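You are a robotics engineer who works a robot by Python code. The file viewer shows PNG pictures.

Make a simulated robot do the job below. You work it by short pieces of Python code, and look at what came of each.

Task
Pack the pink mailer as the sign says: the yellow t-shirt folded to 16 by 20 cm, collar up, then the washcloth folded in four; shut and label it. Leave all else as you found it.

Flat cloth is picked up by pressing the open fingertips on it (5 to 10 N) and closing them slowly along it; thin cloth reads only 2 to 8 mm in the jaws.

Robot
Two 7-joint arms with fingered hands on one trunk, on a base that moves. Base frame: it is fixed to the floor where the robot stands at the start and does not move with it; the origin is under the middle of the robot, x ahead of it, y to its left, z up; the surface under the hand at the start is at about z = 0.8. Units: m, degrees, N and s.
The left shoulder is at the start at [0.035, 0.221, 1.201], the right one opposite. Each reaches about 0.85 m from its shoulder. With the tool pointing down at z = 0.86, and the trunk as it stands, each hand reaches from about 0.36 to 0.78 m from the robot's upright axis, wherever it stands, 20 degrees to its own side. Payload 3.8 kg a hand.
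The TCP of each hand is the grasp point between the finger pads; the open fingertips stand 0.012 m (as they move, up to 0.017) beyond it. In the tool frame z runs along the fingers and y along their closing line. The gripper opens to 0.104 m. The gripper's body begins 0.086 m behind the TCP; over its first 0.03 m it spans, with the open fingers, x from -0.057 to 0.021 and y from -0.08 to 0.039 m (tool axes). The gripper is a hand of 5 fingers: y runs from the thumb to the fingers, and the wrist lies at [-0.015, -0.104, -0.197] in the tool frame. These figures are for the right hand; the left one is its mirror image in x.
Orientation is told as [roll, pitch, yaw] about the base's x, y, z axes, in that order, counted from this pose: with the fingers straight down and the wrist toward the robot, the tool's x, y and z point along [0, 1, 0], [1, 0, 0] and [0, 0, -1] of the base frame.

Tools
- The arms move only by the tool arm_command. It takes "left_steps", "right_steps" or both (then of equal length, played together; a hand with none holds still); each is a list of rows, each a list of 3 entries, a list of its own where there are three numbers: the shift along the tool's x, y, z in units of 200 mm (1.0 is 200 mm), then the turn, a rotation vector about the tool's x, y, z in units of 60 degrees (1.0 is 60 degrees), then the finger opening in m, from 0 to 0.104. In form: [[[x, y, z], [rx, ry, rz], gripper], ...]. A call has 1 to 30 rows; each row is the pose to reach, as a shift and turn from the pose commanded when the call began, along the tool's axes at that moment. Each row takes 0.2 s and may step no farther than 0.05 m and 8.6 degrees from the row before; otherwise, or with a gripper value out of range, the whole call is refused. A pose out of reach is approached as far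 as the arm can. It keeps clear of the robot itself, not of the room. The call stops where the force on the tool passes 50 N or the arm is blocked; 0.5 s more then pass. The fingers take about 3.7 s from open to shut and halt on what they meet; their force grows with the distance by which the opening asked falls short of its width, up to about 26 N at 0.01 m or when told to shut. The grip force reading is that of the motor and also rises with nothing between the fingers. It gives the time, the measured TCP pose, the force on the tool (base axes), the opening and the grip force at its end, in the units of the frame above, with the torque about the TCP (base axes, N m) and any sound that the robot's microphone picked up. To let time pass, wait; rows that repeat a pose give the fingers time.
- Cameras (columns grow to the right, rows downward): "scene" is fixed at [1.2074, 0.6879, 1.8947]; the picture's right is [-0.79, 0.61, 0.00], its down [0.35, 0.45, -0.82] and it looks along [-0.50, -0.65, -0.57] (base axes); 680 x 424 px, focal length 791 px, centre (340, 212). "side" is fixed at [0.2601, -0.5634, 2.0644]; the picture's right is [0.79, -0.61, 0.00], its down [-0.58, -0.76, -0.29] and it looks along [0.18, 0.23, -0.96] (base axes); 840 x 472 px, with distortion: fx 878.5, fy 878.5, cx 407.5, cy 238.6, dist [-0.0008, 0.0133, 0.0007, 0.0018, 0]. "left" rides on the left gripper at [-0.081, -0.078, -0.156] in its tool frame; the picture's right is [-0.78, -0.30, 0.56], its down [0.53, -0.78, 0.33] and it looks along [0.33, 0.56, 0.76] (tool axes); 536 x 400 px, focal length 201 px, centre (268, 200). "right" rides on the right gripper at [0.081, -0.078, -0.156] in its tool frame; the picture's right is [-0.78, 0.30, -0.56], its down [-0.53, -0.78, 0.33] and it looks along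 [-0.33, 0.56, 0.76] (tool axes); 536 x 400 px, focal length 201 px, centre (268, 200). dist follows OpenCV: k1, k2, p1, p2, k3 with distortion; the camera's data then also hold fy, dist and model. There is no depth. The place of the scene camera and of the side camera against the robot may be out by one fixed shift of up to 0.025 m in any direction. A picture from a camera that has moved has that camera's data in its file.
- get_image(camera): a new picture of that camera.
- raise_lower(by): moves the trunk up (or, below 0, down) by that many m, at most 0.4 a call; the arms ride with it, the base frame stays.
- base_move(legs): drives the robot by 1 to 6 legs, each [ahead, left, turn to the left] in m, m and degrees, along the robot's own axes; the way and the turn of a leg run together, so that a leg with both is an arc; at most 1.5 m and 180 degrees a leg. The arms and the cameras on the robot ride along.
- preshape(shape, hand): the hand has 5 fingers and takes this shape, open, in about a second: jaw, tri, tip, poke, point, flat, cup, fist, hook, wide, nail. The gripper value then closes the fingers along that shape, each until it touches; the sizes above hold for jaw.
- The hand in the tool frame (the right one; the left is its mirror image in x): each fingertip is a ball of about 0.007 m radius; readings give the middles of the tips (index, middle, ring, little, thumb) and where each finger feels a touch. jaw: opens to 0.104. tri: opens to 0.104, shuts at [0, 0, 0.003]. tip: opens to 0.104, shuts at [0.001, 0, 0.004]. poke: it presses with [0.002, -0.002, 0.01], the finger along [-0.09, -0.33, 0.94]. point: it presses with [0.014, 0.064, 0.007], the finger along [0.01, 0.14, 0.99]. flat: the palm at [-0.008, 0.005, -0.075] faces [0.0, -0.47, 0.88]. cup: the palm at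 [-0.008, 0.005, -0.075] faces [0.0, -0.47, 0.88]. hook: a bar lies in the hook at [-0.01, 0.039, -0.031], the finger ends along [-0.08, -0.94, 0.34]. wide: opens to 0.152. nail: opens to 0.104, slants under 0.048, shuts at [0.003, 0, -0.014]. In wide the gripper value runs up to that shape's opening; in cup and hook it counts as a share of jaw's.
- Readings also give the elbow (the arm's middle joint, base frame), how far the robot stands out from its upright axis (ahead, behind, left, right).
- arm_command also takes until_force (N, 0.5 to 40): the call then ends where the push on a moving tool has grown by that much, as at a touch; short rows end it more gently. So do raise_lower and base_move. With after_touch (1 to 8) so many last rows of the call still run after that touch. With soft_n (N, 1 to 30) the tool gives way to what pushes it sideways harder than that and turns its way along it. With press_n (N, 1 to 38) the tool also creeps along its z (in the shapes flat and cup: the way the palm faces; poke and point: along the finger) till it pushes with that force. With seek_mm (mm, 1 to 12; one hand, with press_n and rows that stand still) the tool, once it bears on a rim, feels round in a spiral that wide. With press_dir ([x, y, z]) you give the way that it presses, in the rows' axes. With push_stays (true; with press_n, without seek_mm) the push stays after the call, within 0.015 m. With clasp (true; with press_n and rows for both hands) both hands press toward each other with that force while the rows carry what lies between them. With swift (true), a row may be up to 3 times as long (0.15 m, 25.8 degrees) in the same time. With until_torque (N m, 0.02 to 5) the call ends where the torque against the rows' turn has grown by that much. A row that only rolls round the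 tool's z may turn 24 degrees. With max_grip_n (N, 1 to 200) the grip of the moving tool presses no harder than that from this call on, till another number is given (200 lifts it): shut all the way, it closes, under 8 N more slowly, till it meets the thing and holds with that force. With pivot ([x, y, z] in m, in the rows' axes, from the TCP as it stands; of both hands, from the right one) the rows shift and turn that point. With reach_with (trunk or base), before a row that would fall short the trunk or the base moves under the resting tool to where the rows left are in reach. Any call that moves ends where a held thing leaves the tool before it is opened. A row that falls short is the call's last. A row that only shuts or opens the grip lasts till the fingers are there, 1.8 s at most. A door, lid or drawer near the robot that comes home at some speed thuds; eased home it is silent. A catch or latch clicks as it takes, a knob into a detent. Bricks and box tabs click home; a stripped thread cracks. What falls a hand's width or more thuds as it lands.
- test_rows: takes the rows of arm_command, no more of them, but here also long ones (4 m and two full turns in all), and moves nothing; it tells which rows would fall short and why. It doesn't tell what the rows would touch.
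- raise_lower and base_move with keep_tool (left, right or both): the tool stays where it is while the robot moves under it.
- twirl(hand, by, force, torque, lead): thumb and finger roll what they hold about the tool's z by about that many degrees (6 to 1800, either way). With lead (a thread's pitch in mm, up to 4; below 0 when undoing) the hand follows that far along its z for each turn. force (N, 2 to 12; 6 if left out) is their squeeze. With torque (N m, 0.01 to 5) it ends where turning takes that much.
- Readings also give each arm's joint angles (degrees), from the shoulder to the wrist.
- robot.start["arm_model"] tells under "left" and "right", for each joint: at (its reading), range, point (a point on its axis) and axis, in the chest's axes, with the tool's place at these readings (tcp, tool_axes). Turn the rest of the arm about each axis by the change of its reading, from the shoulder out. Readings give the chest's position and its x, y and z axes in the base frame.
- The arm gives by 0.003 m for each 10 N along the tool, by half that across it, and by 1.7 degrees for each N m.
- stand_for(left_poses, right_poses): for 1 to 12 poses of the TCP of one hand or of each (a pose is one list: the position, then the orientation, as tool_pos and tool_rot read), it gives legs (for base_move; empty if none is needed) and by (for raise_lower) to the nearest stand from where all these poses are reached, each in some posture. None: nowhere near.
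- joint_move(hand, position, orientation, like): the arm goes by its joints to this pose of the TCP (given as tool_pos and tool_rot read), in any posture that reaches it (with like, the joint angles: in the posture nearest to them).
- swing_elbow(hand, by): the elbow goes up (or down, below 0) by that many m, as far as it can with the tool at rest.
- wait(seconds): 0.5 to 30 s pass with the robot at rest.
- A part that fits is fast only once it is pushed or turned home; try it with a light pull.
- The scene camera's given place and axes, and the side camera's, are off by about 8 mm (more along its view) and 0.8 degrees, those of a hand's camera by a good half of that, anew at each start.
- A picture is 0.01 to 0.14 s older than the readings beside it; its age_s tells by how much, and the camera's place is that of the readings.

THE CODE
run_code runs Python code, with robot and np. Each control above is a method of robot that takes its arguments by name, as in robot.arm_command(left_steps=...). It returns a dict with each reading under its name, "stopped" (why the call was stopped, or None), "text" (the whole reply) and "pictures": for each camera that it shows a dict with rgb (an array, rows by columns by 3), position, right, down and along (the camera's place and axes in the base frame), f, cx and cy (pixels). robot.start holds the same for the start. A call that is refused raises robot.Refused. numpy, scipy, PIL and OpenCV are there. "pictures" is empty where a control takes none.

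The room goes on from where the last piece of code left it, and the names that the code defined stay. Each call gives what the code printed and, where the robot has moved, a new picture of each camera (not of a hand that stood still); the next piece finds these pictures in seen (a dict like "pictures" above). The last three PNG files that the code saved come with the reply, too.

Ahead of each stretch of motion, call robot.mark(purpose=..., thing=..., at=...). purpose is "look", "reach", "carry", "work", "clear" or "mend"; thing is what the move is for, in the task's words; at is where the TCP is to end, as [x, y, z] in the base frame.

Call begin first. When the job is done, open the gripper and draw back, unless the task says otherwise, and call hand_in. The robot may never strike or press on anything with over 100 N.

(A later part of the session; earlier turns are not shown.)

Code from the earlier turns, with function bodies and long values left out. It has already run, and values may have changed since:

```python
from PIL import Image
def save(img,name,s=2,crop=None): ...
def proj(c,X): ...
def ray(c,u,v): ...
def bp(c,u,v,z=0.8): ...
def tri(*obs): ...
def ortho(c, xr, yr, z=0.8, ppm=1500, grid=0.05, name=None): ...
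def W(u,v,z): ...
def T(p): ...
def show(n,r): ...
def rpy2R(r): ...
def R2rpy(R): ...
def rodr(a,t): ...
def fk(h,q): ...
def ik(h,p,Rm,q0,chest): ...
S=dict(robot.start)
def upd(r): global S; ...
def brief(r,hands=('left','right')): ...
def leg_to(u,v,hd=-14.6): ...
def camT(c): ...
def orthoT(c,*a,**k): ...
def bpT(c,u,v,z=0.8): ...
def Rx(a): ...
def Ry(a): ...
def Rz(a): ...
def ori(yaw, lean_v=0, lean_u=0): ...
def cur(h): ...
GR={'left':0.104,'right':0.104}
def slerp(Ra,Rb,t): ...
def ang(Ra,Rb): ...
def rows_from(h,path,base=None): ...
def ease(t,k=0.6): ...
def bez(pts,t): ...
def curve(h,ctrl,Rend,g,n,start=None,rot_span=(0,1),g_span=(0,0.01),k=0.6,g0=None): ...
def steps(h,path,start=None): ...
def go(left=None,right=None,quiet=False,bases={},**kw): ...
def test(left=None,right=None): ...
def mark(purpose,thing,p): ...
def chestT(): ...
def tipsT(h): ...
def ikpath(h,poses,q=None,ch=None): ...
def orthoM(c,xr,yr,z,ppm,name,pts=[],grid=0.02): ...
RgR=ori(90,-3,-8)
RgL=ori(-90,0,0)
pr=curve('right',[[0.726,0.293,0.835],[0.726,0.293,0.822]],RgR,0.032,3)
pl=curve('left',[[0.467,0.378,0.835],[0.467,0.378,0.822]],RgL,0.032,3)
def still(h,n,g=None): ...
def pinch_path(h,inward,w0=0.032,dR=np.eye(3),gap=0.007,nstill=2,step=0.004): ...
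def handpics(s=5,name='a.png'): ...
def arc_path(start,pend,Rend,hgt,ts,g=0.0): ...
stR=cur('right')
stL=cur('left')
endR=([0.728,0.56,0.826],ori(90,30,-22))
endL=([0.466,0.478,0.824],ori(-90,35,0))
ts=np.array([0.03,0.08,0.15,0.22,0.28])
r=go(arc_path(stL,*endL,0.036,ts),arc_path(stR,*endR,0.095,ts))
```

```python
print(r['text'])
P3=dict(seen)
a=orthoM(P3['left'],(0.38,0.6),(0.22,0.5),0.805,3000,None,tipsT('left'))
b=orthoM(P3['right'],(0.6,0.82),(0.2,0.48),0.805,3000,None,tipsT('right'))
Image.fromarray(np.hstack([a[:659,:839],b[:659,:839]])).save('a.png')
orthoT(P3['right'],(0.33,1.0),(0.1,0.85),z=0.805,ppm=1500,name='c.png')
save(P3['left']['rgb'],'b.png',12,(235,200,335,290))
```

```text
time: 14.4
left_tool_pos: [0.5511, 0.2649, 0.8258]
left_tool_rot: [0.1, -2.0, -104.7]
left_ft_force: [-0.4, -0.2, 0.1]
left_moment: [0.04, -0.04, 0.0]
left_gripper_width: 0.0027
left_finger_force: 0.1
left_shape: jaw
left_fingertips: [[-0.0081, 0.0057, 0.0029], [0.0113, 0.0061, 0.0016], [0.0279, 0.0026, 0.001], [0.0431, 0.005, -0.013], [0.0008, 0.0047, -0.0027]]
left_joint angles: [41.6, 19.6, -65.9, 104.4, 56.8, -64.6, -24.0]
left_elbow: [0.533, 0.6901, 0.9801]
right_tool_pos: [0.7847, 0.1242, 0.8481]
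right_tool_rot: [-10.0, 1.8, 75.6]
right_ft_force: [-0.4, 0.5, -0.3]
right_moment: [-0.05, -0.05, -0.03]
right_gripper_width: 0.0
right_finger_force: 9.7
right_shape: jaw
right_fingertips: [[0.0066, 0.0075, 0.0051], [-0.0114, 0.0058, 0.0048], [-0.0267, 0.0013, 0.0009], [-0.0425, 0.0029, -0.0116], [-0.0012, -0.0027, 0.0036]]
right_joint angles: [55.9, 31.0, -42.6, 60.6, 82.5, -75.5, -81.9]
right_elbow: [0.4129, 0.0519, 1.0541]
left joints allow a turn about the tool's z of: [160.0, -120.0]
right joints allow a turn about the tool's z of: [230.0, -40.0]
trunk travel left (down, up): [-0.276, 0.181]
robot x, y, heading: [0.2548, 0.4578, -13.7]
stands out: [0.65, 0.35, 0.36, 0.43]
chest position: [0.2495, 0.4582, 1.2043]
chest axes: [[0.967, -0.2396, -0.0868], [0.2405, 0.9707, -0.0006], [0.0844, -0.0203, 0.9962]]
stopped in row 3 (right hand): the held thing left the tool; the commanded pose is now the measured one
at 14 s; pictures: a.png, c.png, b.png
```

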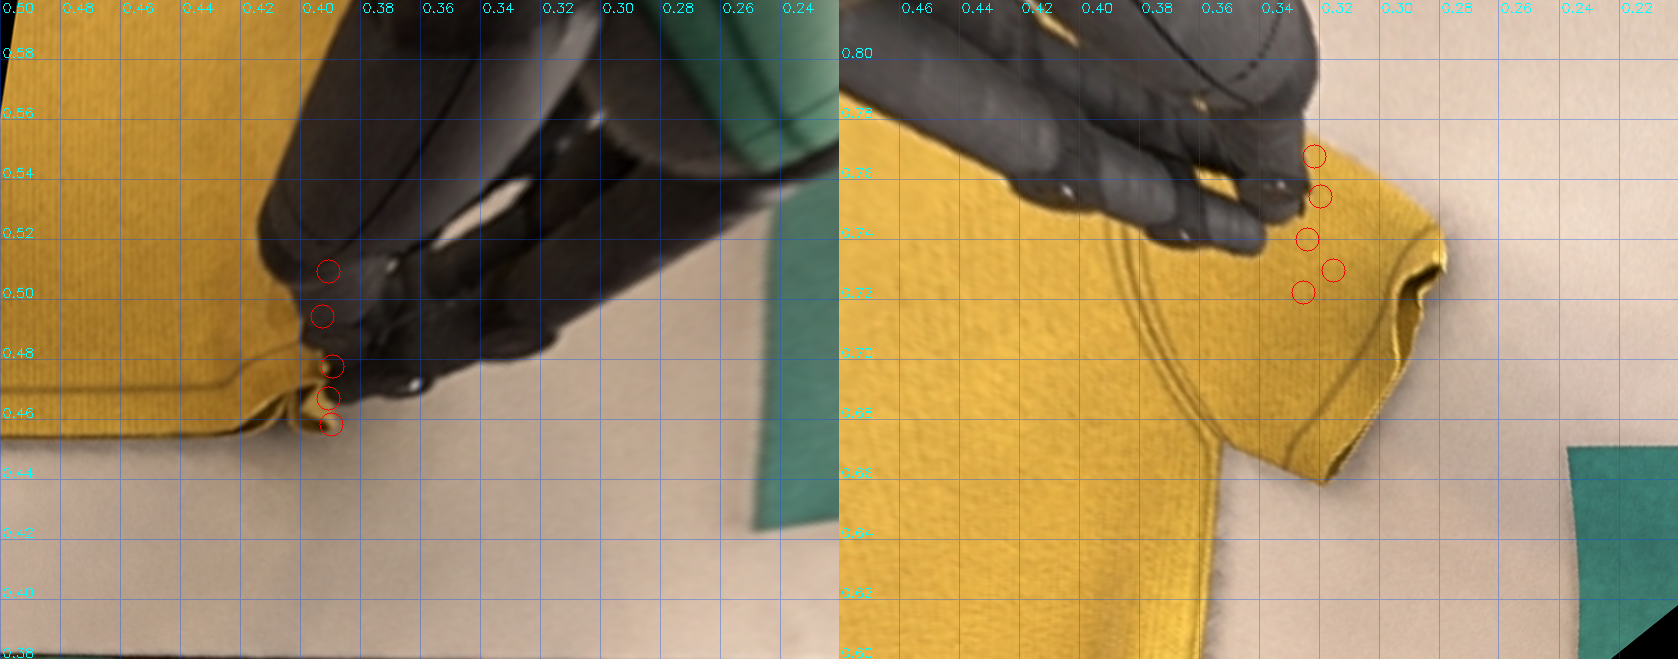

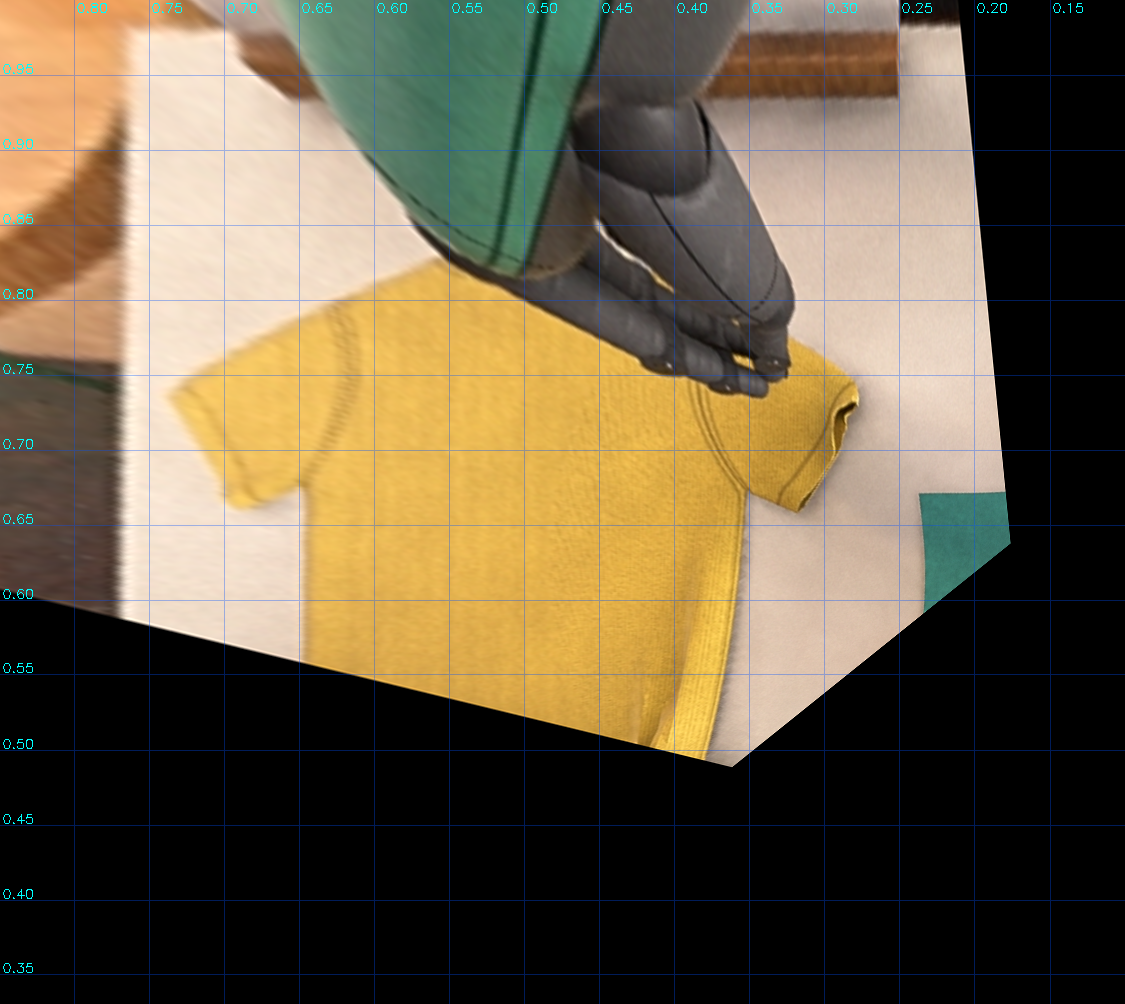

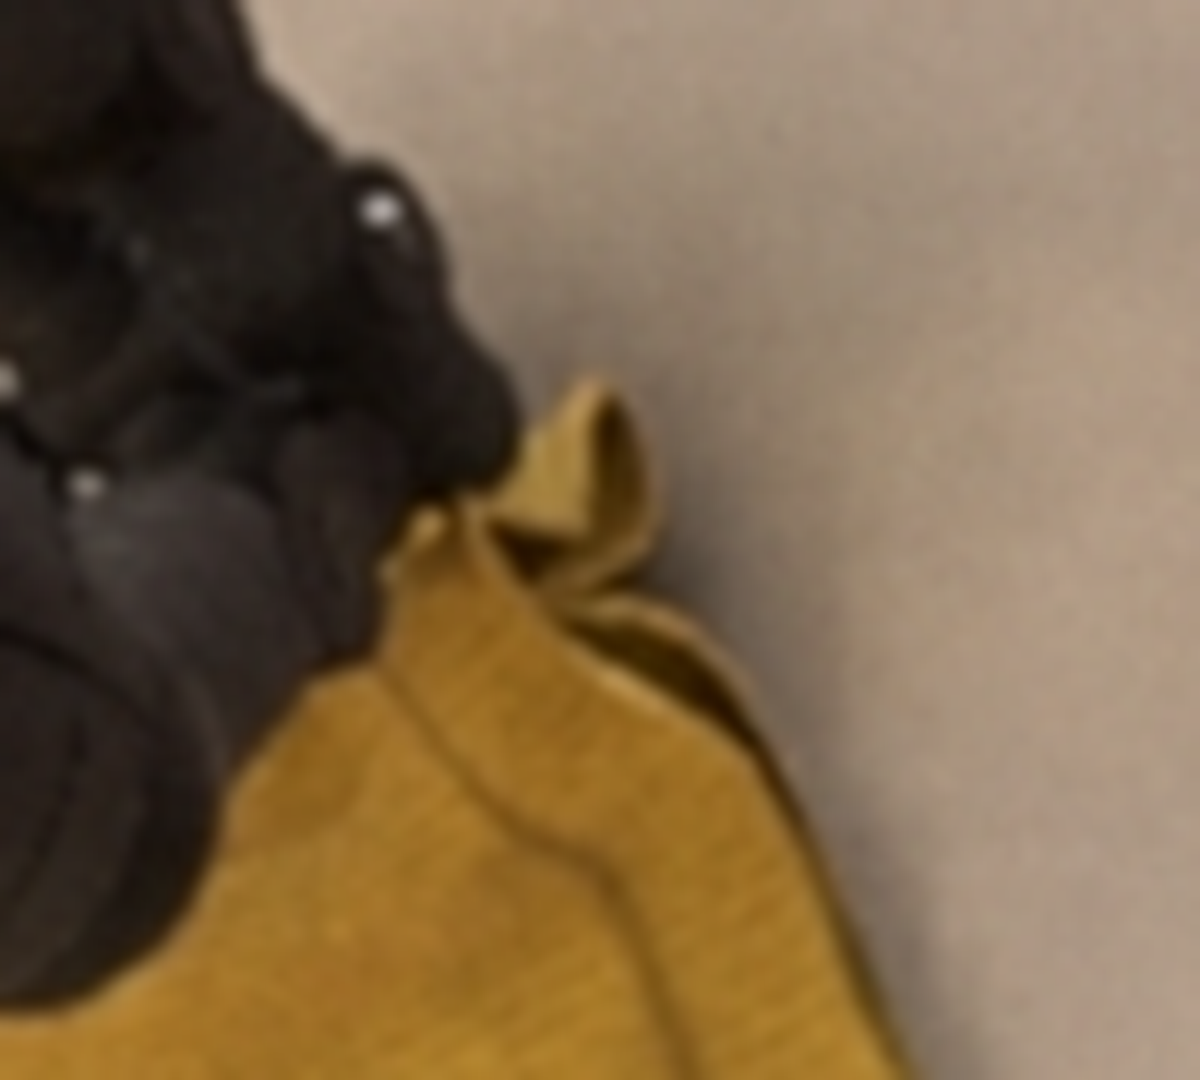

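```python
RgR=ori(90,0,-5)
pr=curve('right',[[0.729,0.315,0.85],[0.729,0.3165,0.845],[0.729,0.3165,0.824]],RgR,0.044,9,g0=0.0)
mark('mend','yellow t-shirt',[0.729,0.3165,0.815])
r=go(None,pr)
print(tipsT('right'))
r=go(None,still('right',5),press_n=7)
print(tipsT('right'),S['right_moment'])
handpics();
```

```text
t 16.9 stopped: None
  left uvz [0.4672 0.3949 0.8255] rpyT [  0.   -1.9 -90.1] F [-0.2 -0.1  0.2] w 0.0 gf 25.9 q [41.7, 19.5, -65.9, 104.3, 56.8, -64.6, -24.0]
  right uvz [0.7294 0.3165 0.8236] rpyT [-4.9 -0.2 90.1] F [-0.1  0.5  0.3] w 0.0422 gf 0.0 q [58.7, 25.9, -42.6, 47.6, 84.1, -78.1, -87.0]
  | right joints allow a turn about the tool's z of: [210.0, -20.0]
[[0.7236 0.3453 0.8194]
 [0.7406 0.3452 0.821 ]
 [0.7554 0.3461 0.8261]
 [0.7708 0.3486 0.839 ]
 [0.7289 0.2869 0.8203]]
t 18.4 stopped: None
  left uvz [0.4663 0.3949 0.8256] rpyT [  0.1  -1.9 -90.1] F [-0.1 -0.1  0.2] w 0.0 gf 25.8 q [41.7, 19.5, -65.9, 104.2, 56.8, -64.6, -24.0]
  right uvz [0.7304 0.3162 0.8144] rpyT [-5.1 -0.1 90. ] F [-1.6 -0.2  6.7] w 0.0433 gf 0.0 q [58.7, 24.8, -42.5, 45.1, 83.9, -77.2, -88.8]
  | right joints allow a turn about the tool's z of: [200.0, -10.0]
[[0.7246 0.345  0.8101]
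 [0.7417 0.3449 0.8117]
 [0.7565 0.3458 0.817 ]
 [0.7718 0.3483 0.8299]
 [0.73   0.2852 0.8109]] [-0.1, 0.01, -0.02]
at 19 s; pictures: scene, right, side, a.png
```

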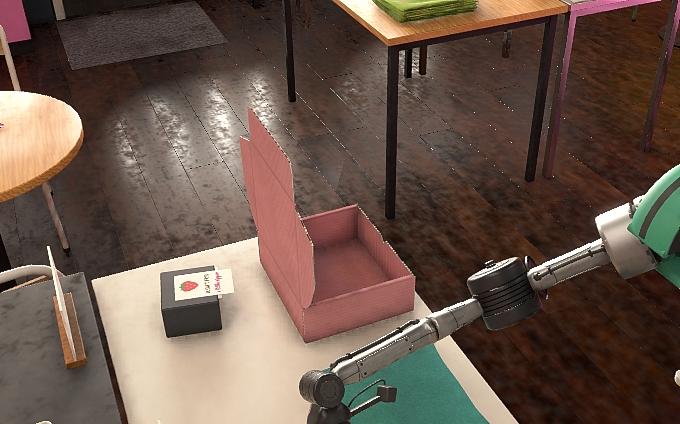

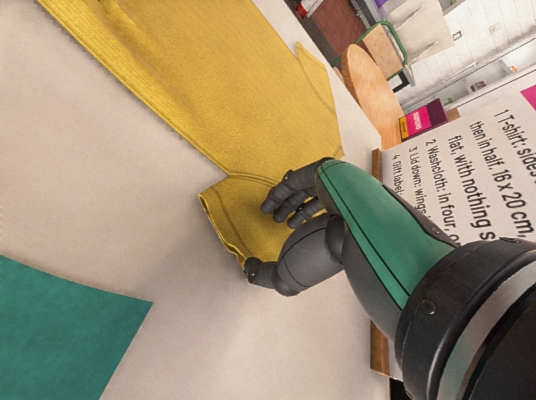

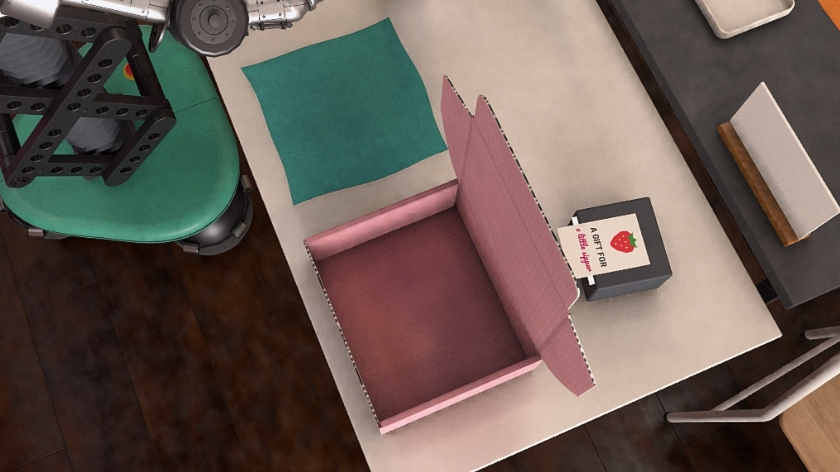

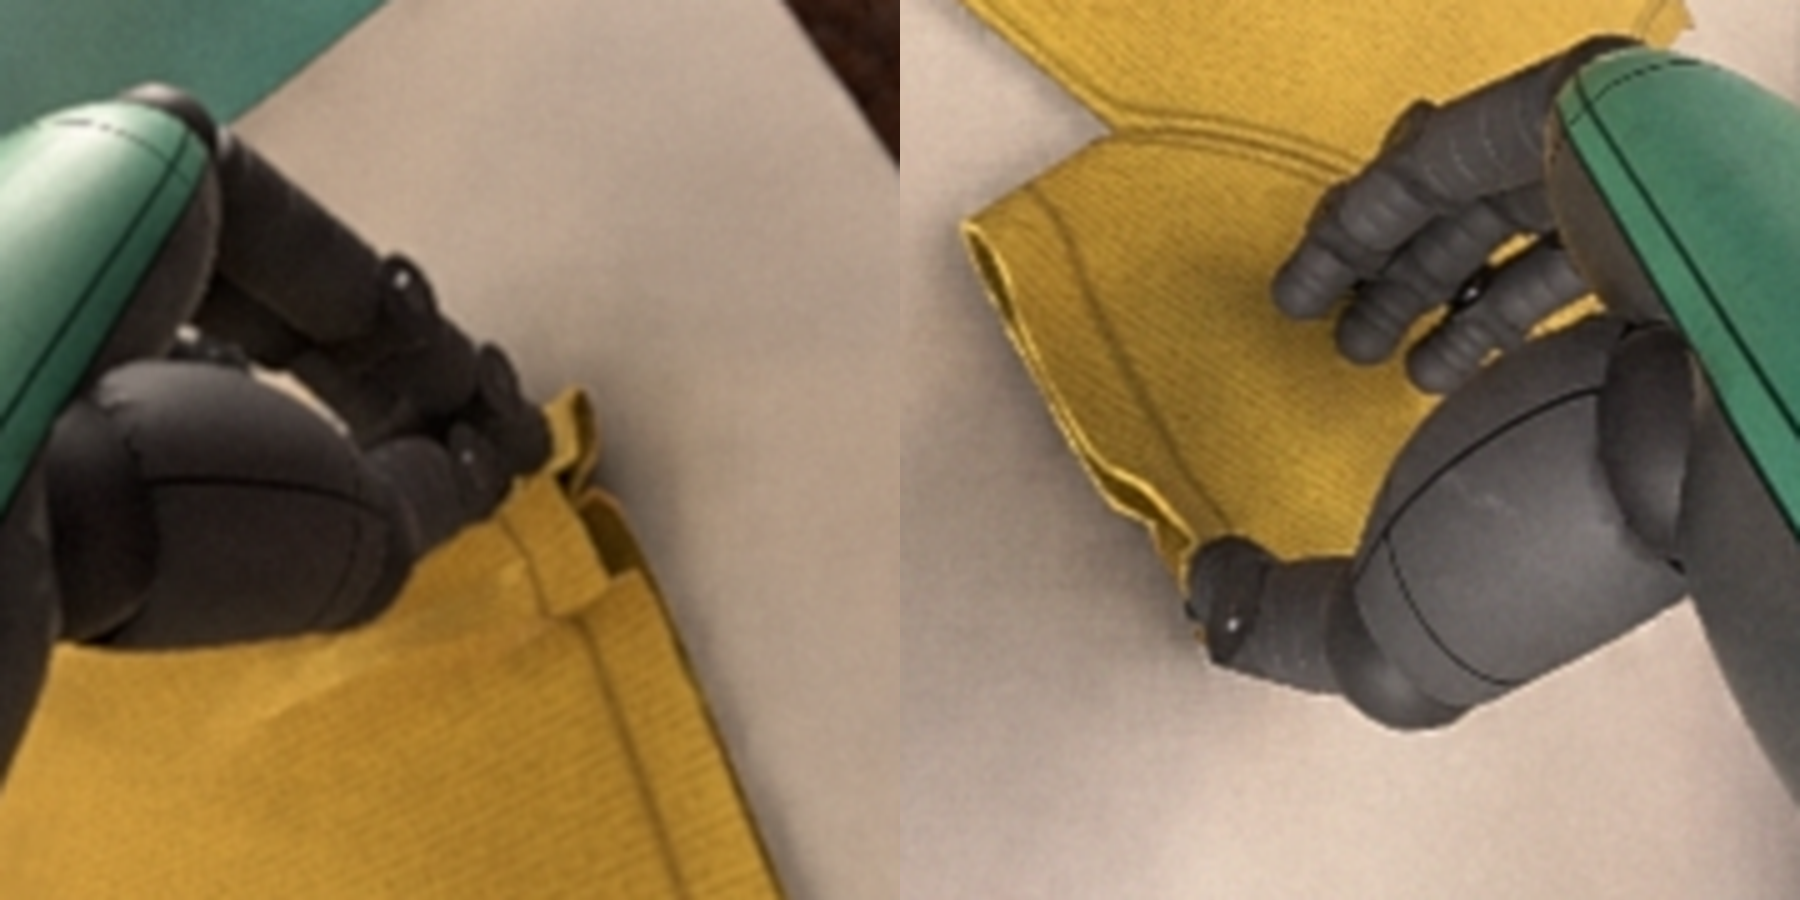

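```python
print(S['left_fingertips'])
mark('mend','yellow t-shirt',[0.73,0.334,0.814])
r=go(None,pinch_path('right',[0,0.9,0],w0=0.044),press_n=7,max_grip_n=12)
print(S['right_fingertips'],S['left_fingertips'])
handpics();
```

```text
[[-0.0084, 0.0025, 0.004], [0.0113, 0.0023, 0.0056], [0.0283, 0.0004, 0.0007], [0.0435, 0.0028, -0.0119], [0.0005, 0.0032, 0.001]]
t 22.1 stopped: None
  left uvz [0.4664 0.395  0.8257] rpyT [  0.1  -1.9 -90.1] F [ 0.  -0.1  0.2] w 0.0 gf 25.7 q [41.7, 19.5, -65.9, 104.3, 56.8, -64.6, -24.0]
  right uvz [0.7313 0.3333 0.8129] rpyT [-5.1 -0.3 90. ] F [-0.  -0.7  8.2] w 0.0087 gf 11.9 q [58.6, 23.4, -42.8, 45.5, 83.2, -76.3, -87.4]
  | right joints allow a turn about the tool's z of: [200.0, -10.0]
[[0.0063, 0.0092, 0.0032], [-0.011, 0.0077, 0.003], [-0.0268, 0.0071, -0.0002], [-0.0428, 0.008, -0.0116], [0.0015, -0.0056, 0.0011]] [[-0.0084, 0.0025, 0.004], [0.0113, 0.0023, 0.0056], [0.0283, 0.0004, 0.0007], [0.0435, 0.0028, -0.0119], [0.0005, 0.0032, 0.001]]
at 22 s; pictures: scene, right, side, a.png
```

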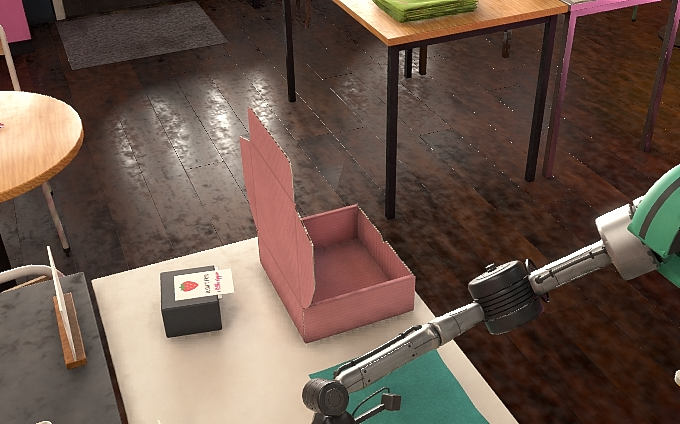

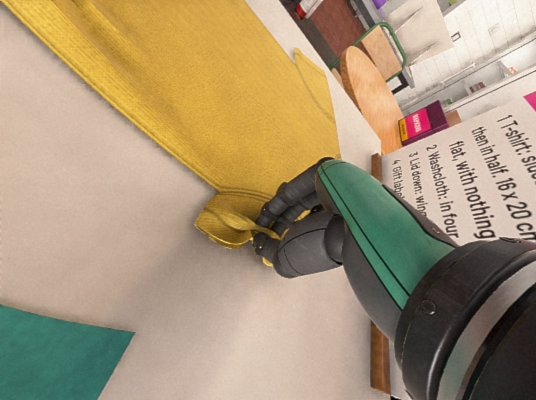

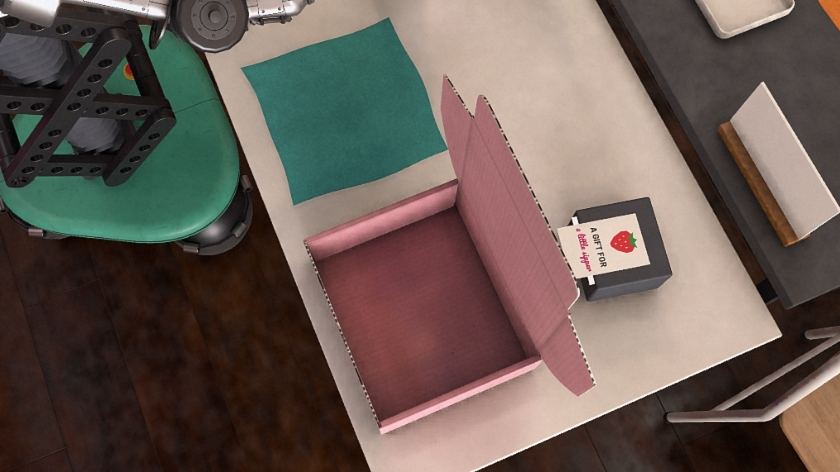

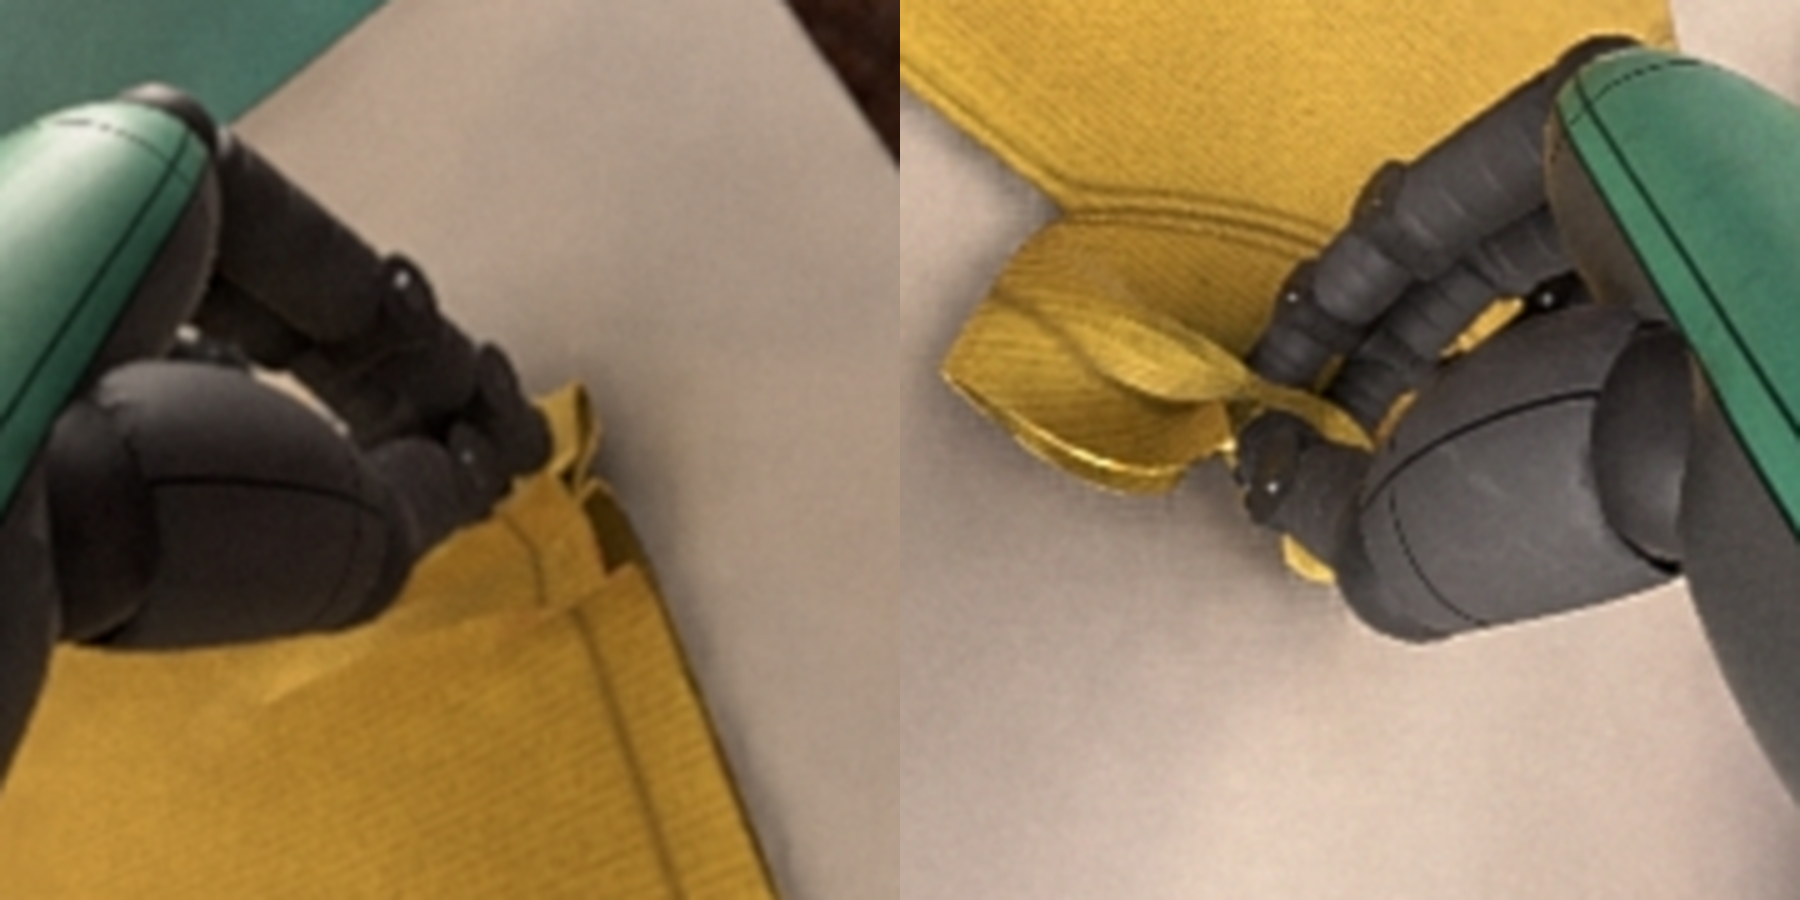

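```python
stR=cur('right')
endR=([0.731,0.528,0.826],ori(90,32,-20));endL=([0.466,0.484,0.824],ori(-90,35,0))
ts=np.array([0.04,0.10,0.17,0.25,0.33,0.42,0.5,0.56])
pr=arc_path(stR,*endR,0.078,ts)
pl0=arc_path(stL,*endL,0.036,0.15+(ts/0.56)*(0.56-0.15))
mark('work','yellow t-shirt',endR[0])
r=go(pl0,pr)
a,b=handpics();
def both(a,b,name='b.png',s=1.7):
    Image.fromarray(np.hstack([a['rgb'],b['rgb']])).resize((int(1072*s),int(400*s)),Image.LANCZOS).save(name)
both(a,b)
```

```text
t 25.3 stopped: None
  left uvz [0.4662 0.4456 0.8554] rpyT [  0.2 -18.6 -90.1] F [0.3 0.1 0.4] w 0.0 gf 3.3 q [32.3, 35.0, -55.6, 113.7, 75.4, -52.1, -41.1]
  right uvz [0.7301 0.4494 0.8916] rpyT [-12.8  18.   91.2] F [-0.4  0.6  0.3] w 0.008 gf 12.4 q [65.7, 16.3, -54.7, 65.2, 62.7, -79.2, -59.7]
  | left joints allow a turn about the tool's z of: [170.0, -110.0]
  | right joints allow a turn about the tool's z of: [180.0, -40.0]
at 25 s; pictures: scene, right, left, side, a.png, b.png
```

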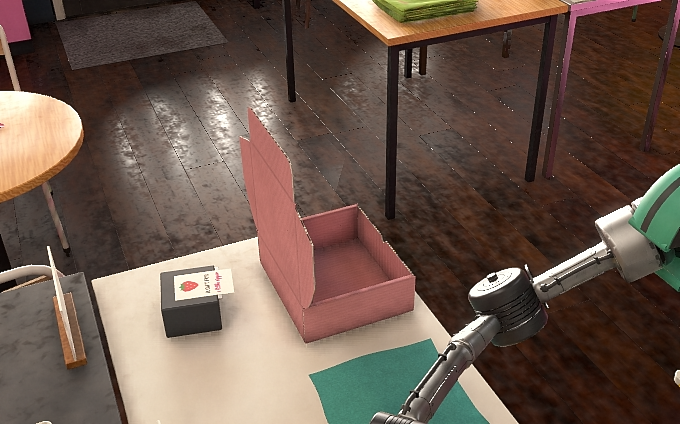

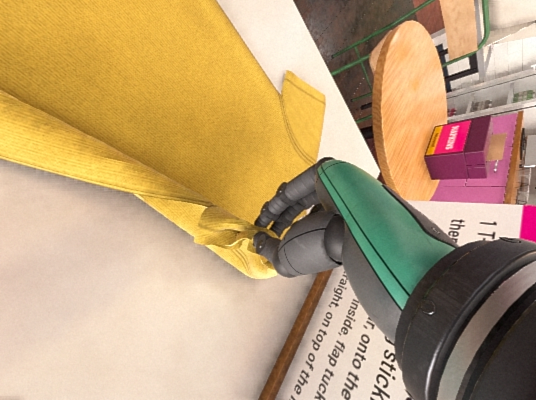

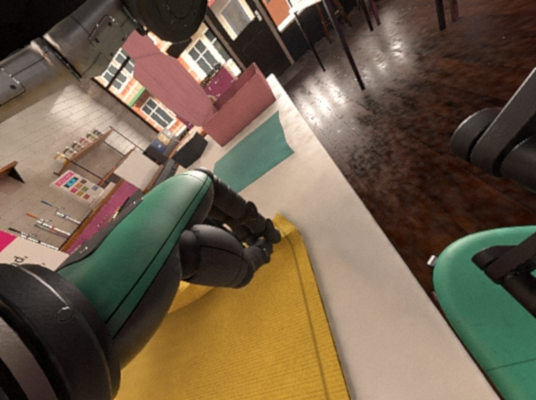

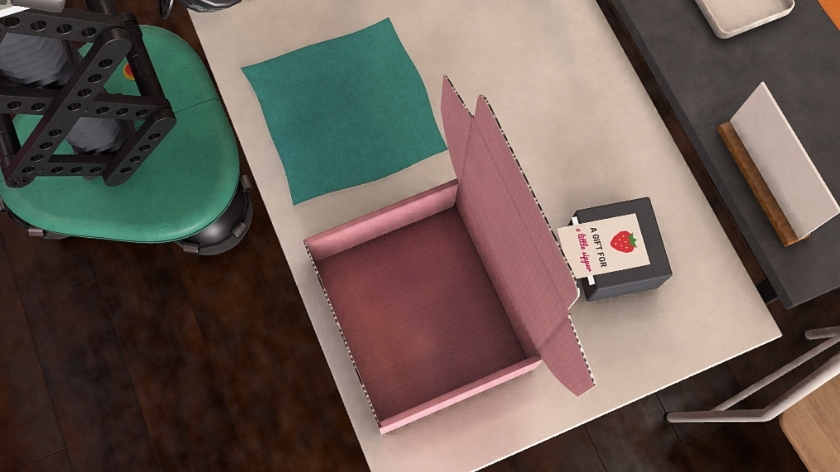

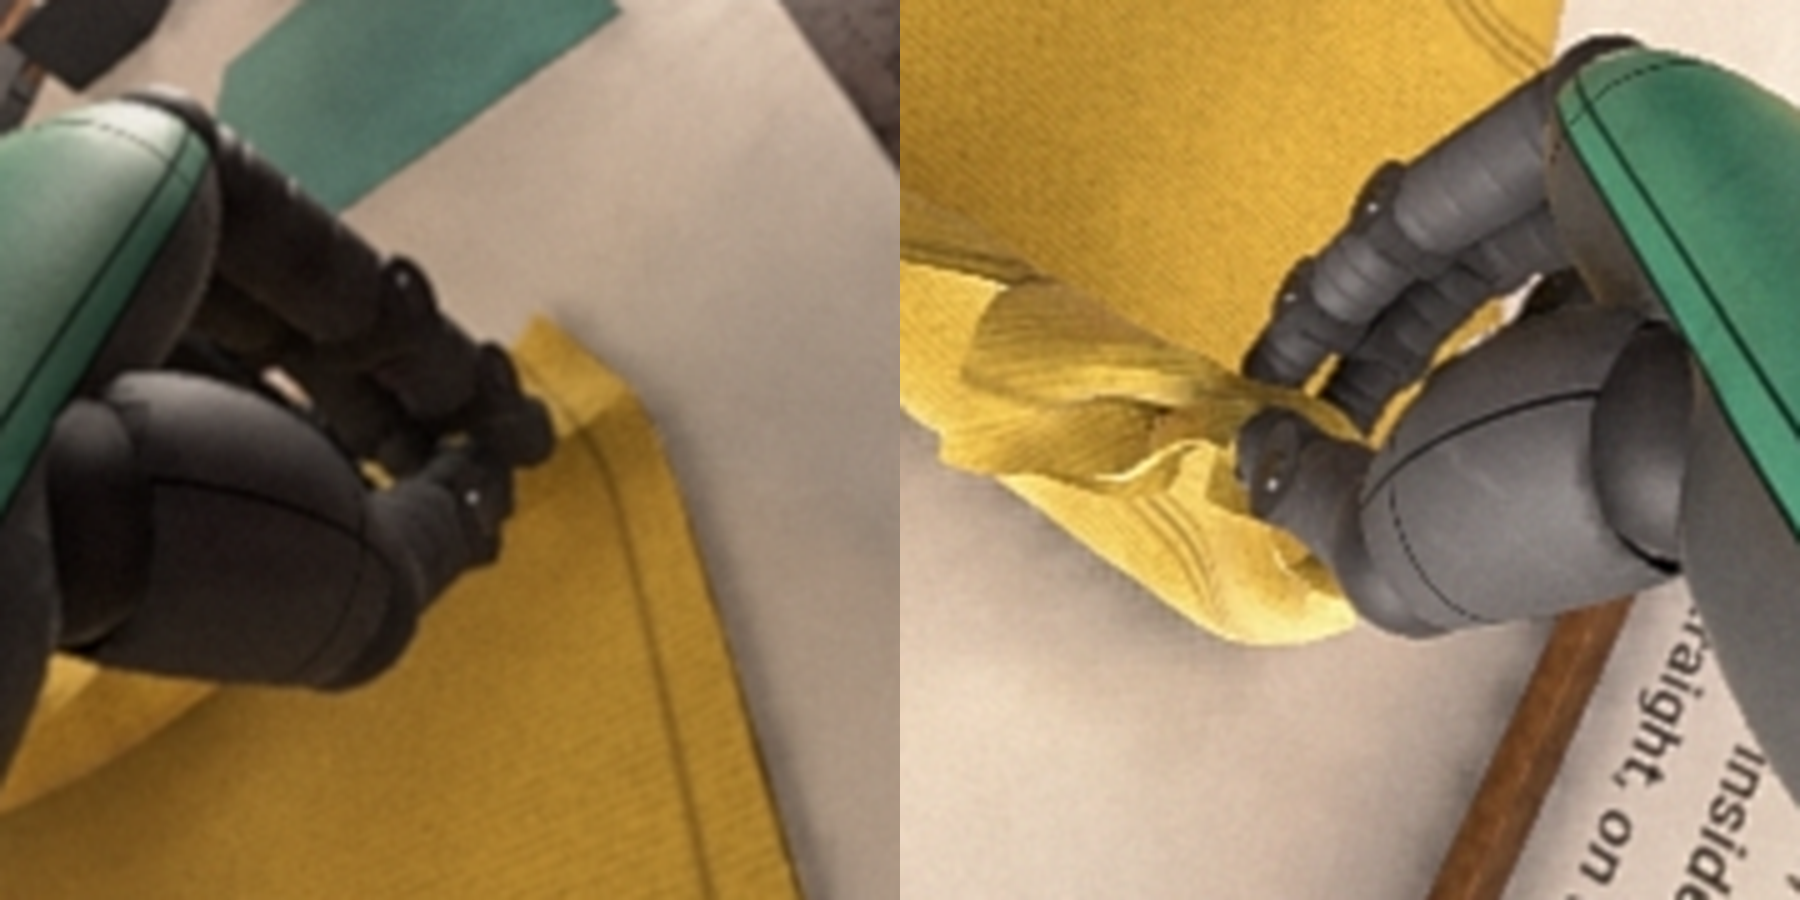

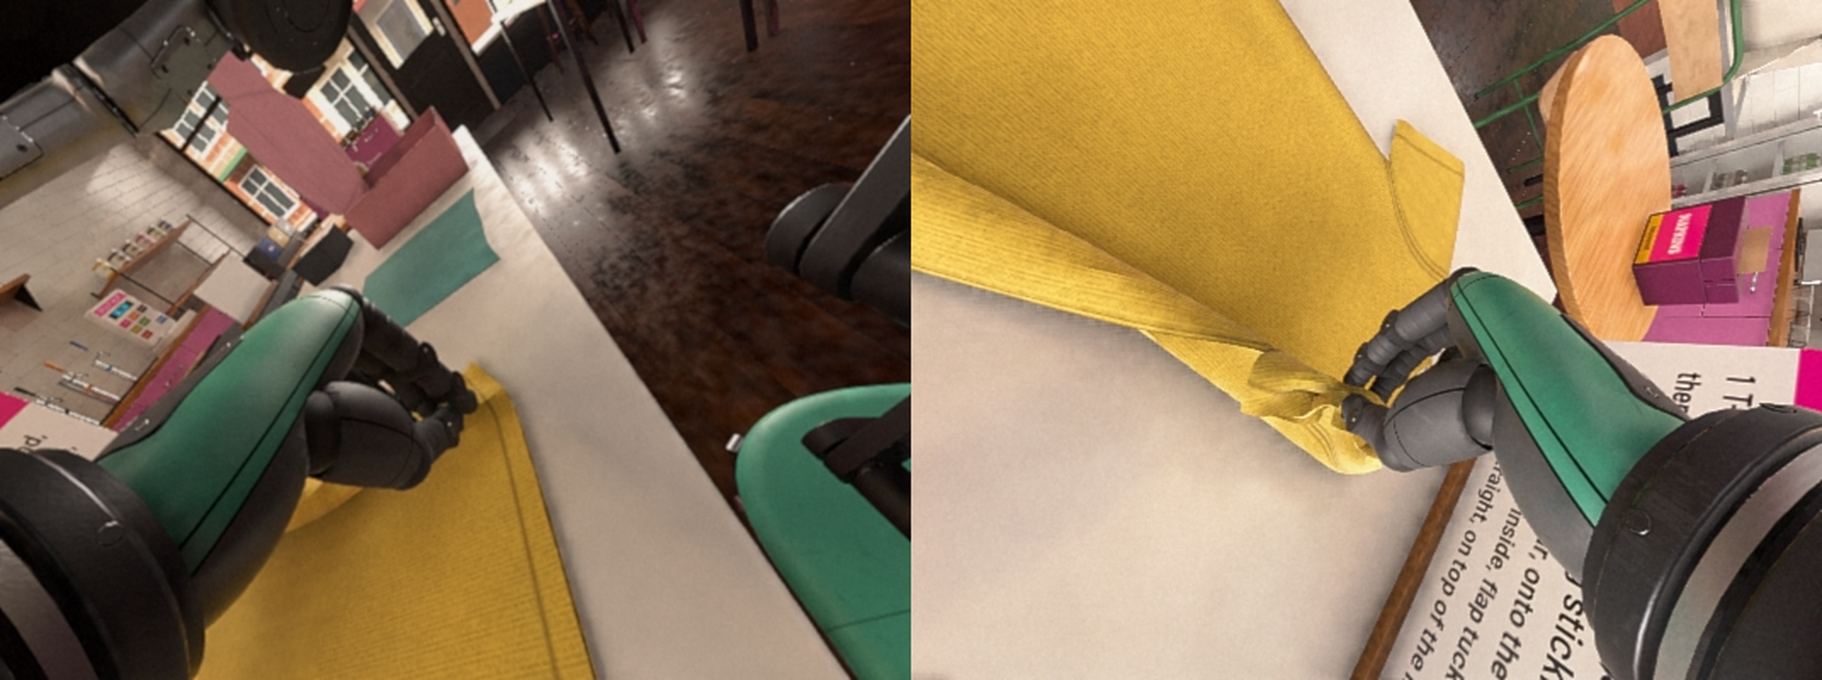

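```python
a_=orthoM(a,(0.38,0.7),(0.25,0.6),0.805,2500,None,tipsT('left'))
b_=orthoM(b,(0.55,0.87),(0.3,0.78),0.805,2500,None,tipsT('right'))
Image.fromarray(np.hstack([a_[:799],b_[:799]])).save('a.png')
save(a['rgb'],'b.png',8,(200,190,360,320))
```

```text
at 25 s; pictures: b.png
```

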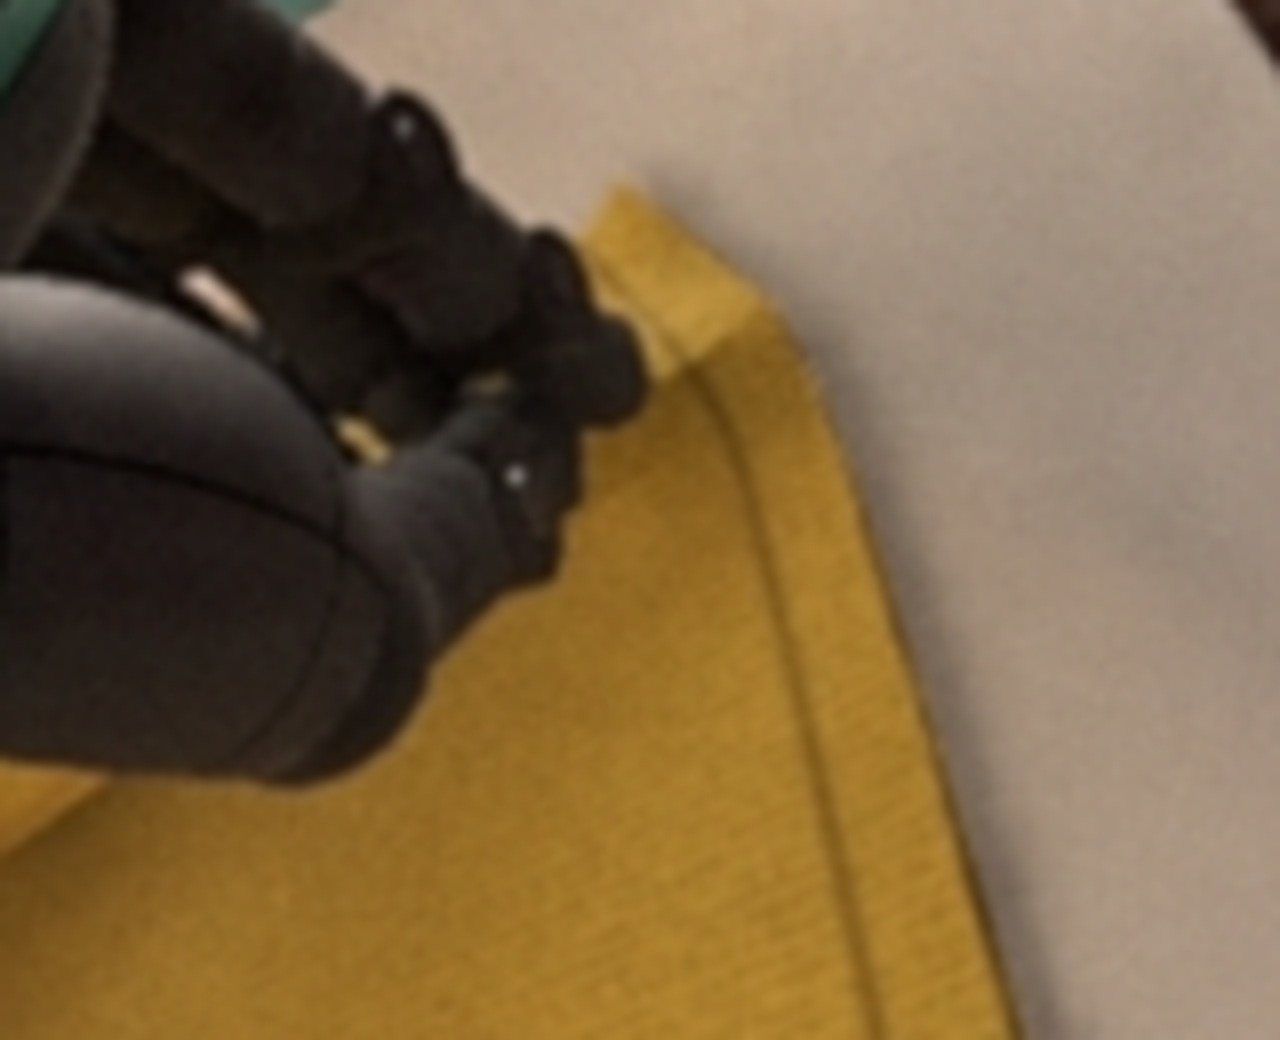

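View /workdir/runs/start0/a.png

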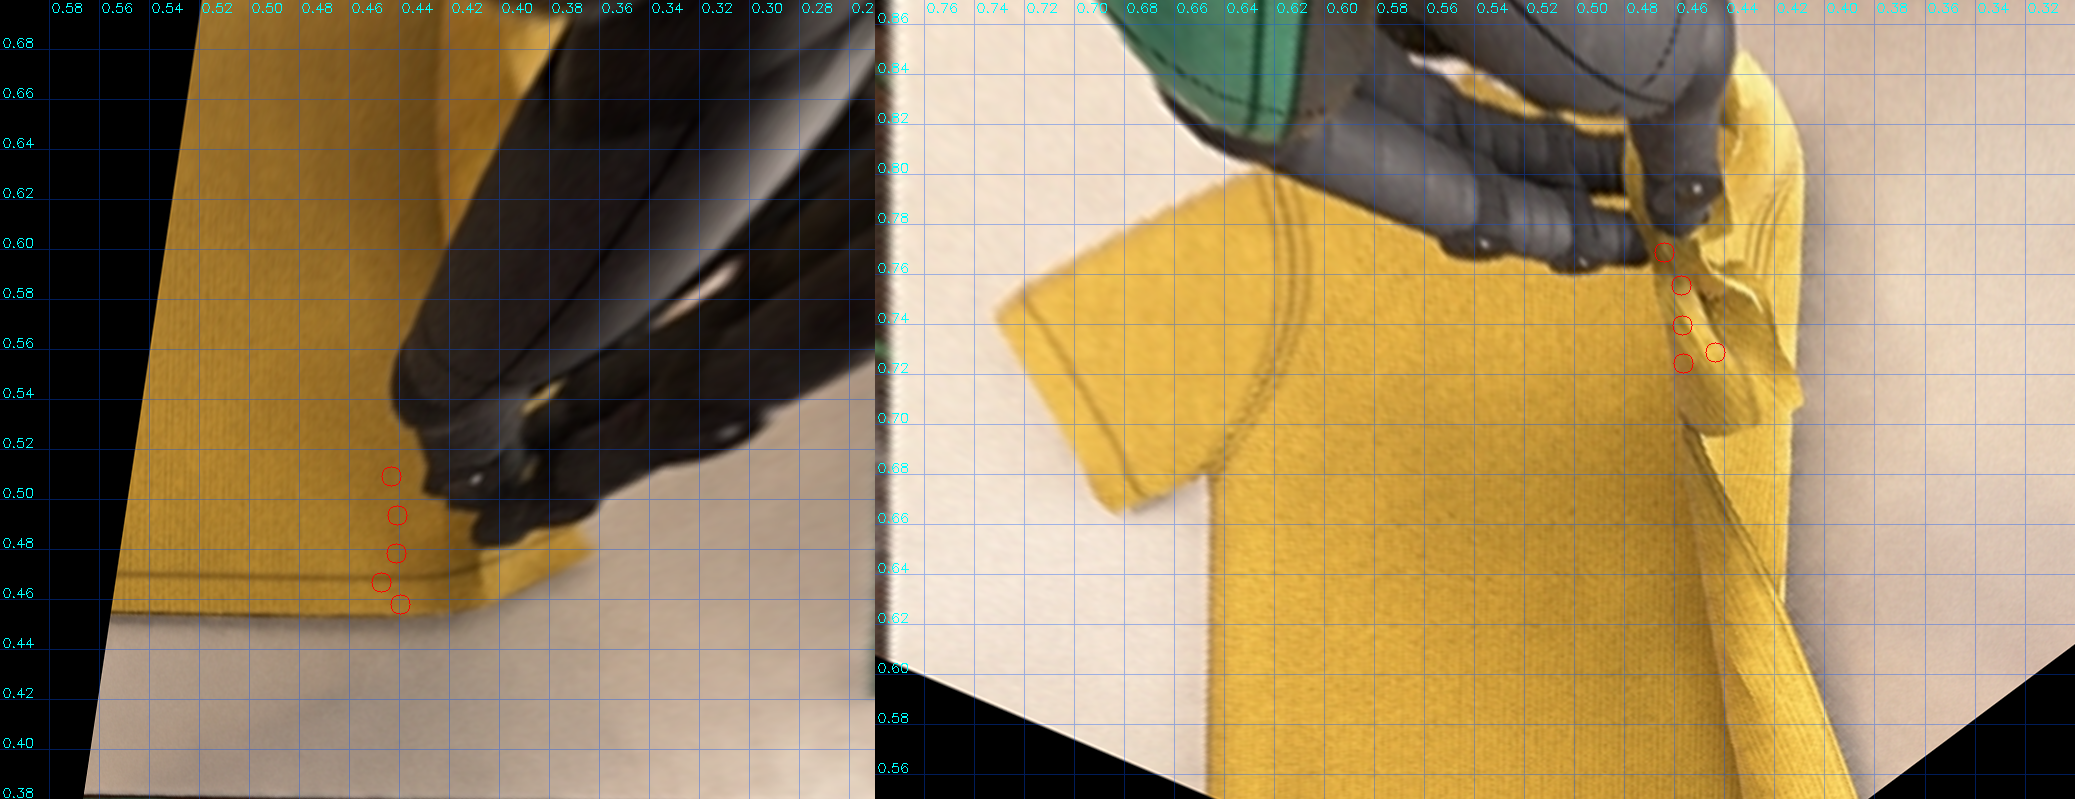

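```python
Pa=dict(left=a,right=b)
pl=curve('left',[[0.468,0.42,0.868],[0.47,0.39,0.862]],ori(-90,0,0),0.046,8,g0=0.0)
mark('mend','yellow t-shirt',[0.47,0.39,0.815])
r=go(pl,None)
a,b=handpics()
save(a['rgb'],'b.png',8,(200,190,360,320))
a_=orthoM(a,(0.38,0.7),(0.25,0.6),0.805,2500,'c.png',tipsT('left'))
```

```text
t 27.4 stopped: None
  left uvz [0.4701 0.3898 0.8612] rpyT [ -0.1  -0.1 -90. ] F [ 0.1 -0.4  0.3] w 0.0452 gf 0.0 q [46.0, 17.5, -65.3, 105.9, 57.9, -70.0, -19.6]
  right uvz [0.7301 0.4493 0.8916] rpyT [-12.8  18.   91.2] F [-0.4  0.5  0.4] w 0.008 gf 11.6 q [65.8, 16.3, -54.7, 65.2, 62.7, -79.2, -59.7]
  | left joints allow a turn about the tool's z of: [90.0, -110.0]
at 27 s; pictures: scene, left, side, a.png, b.png, c.png
```

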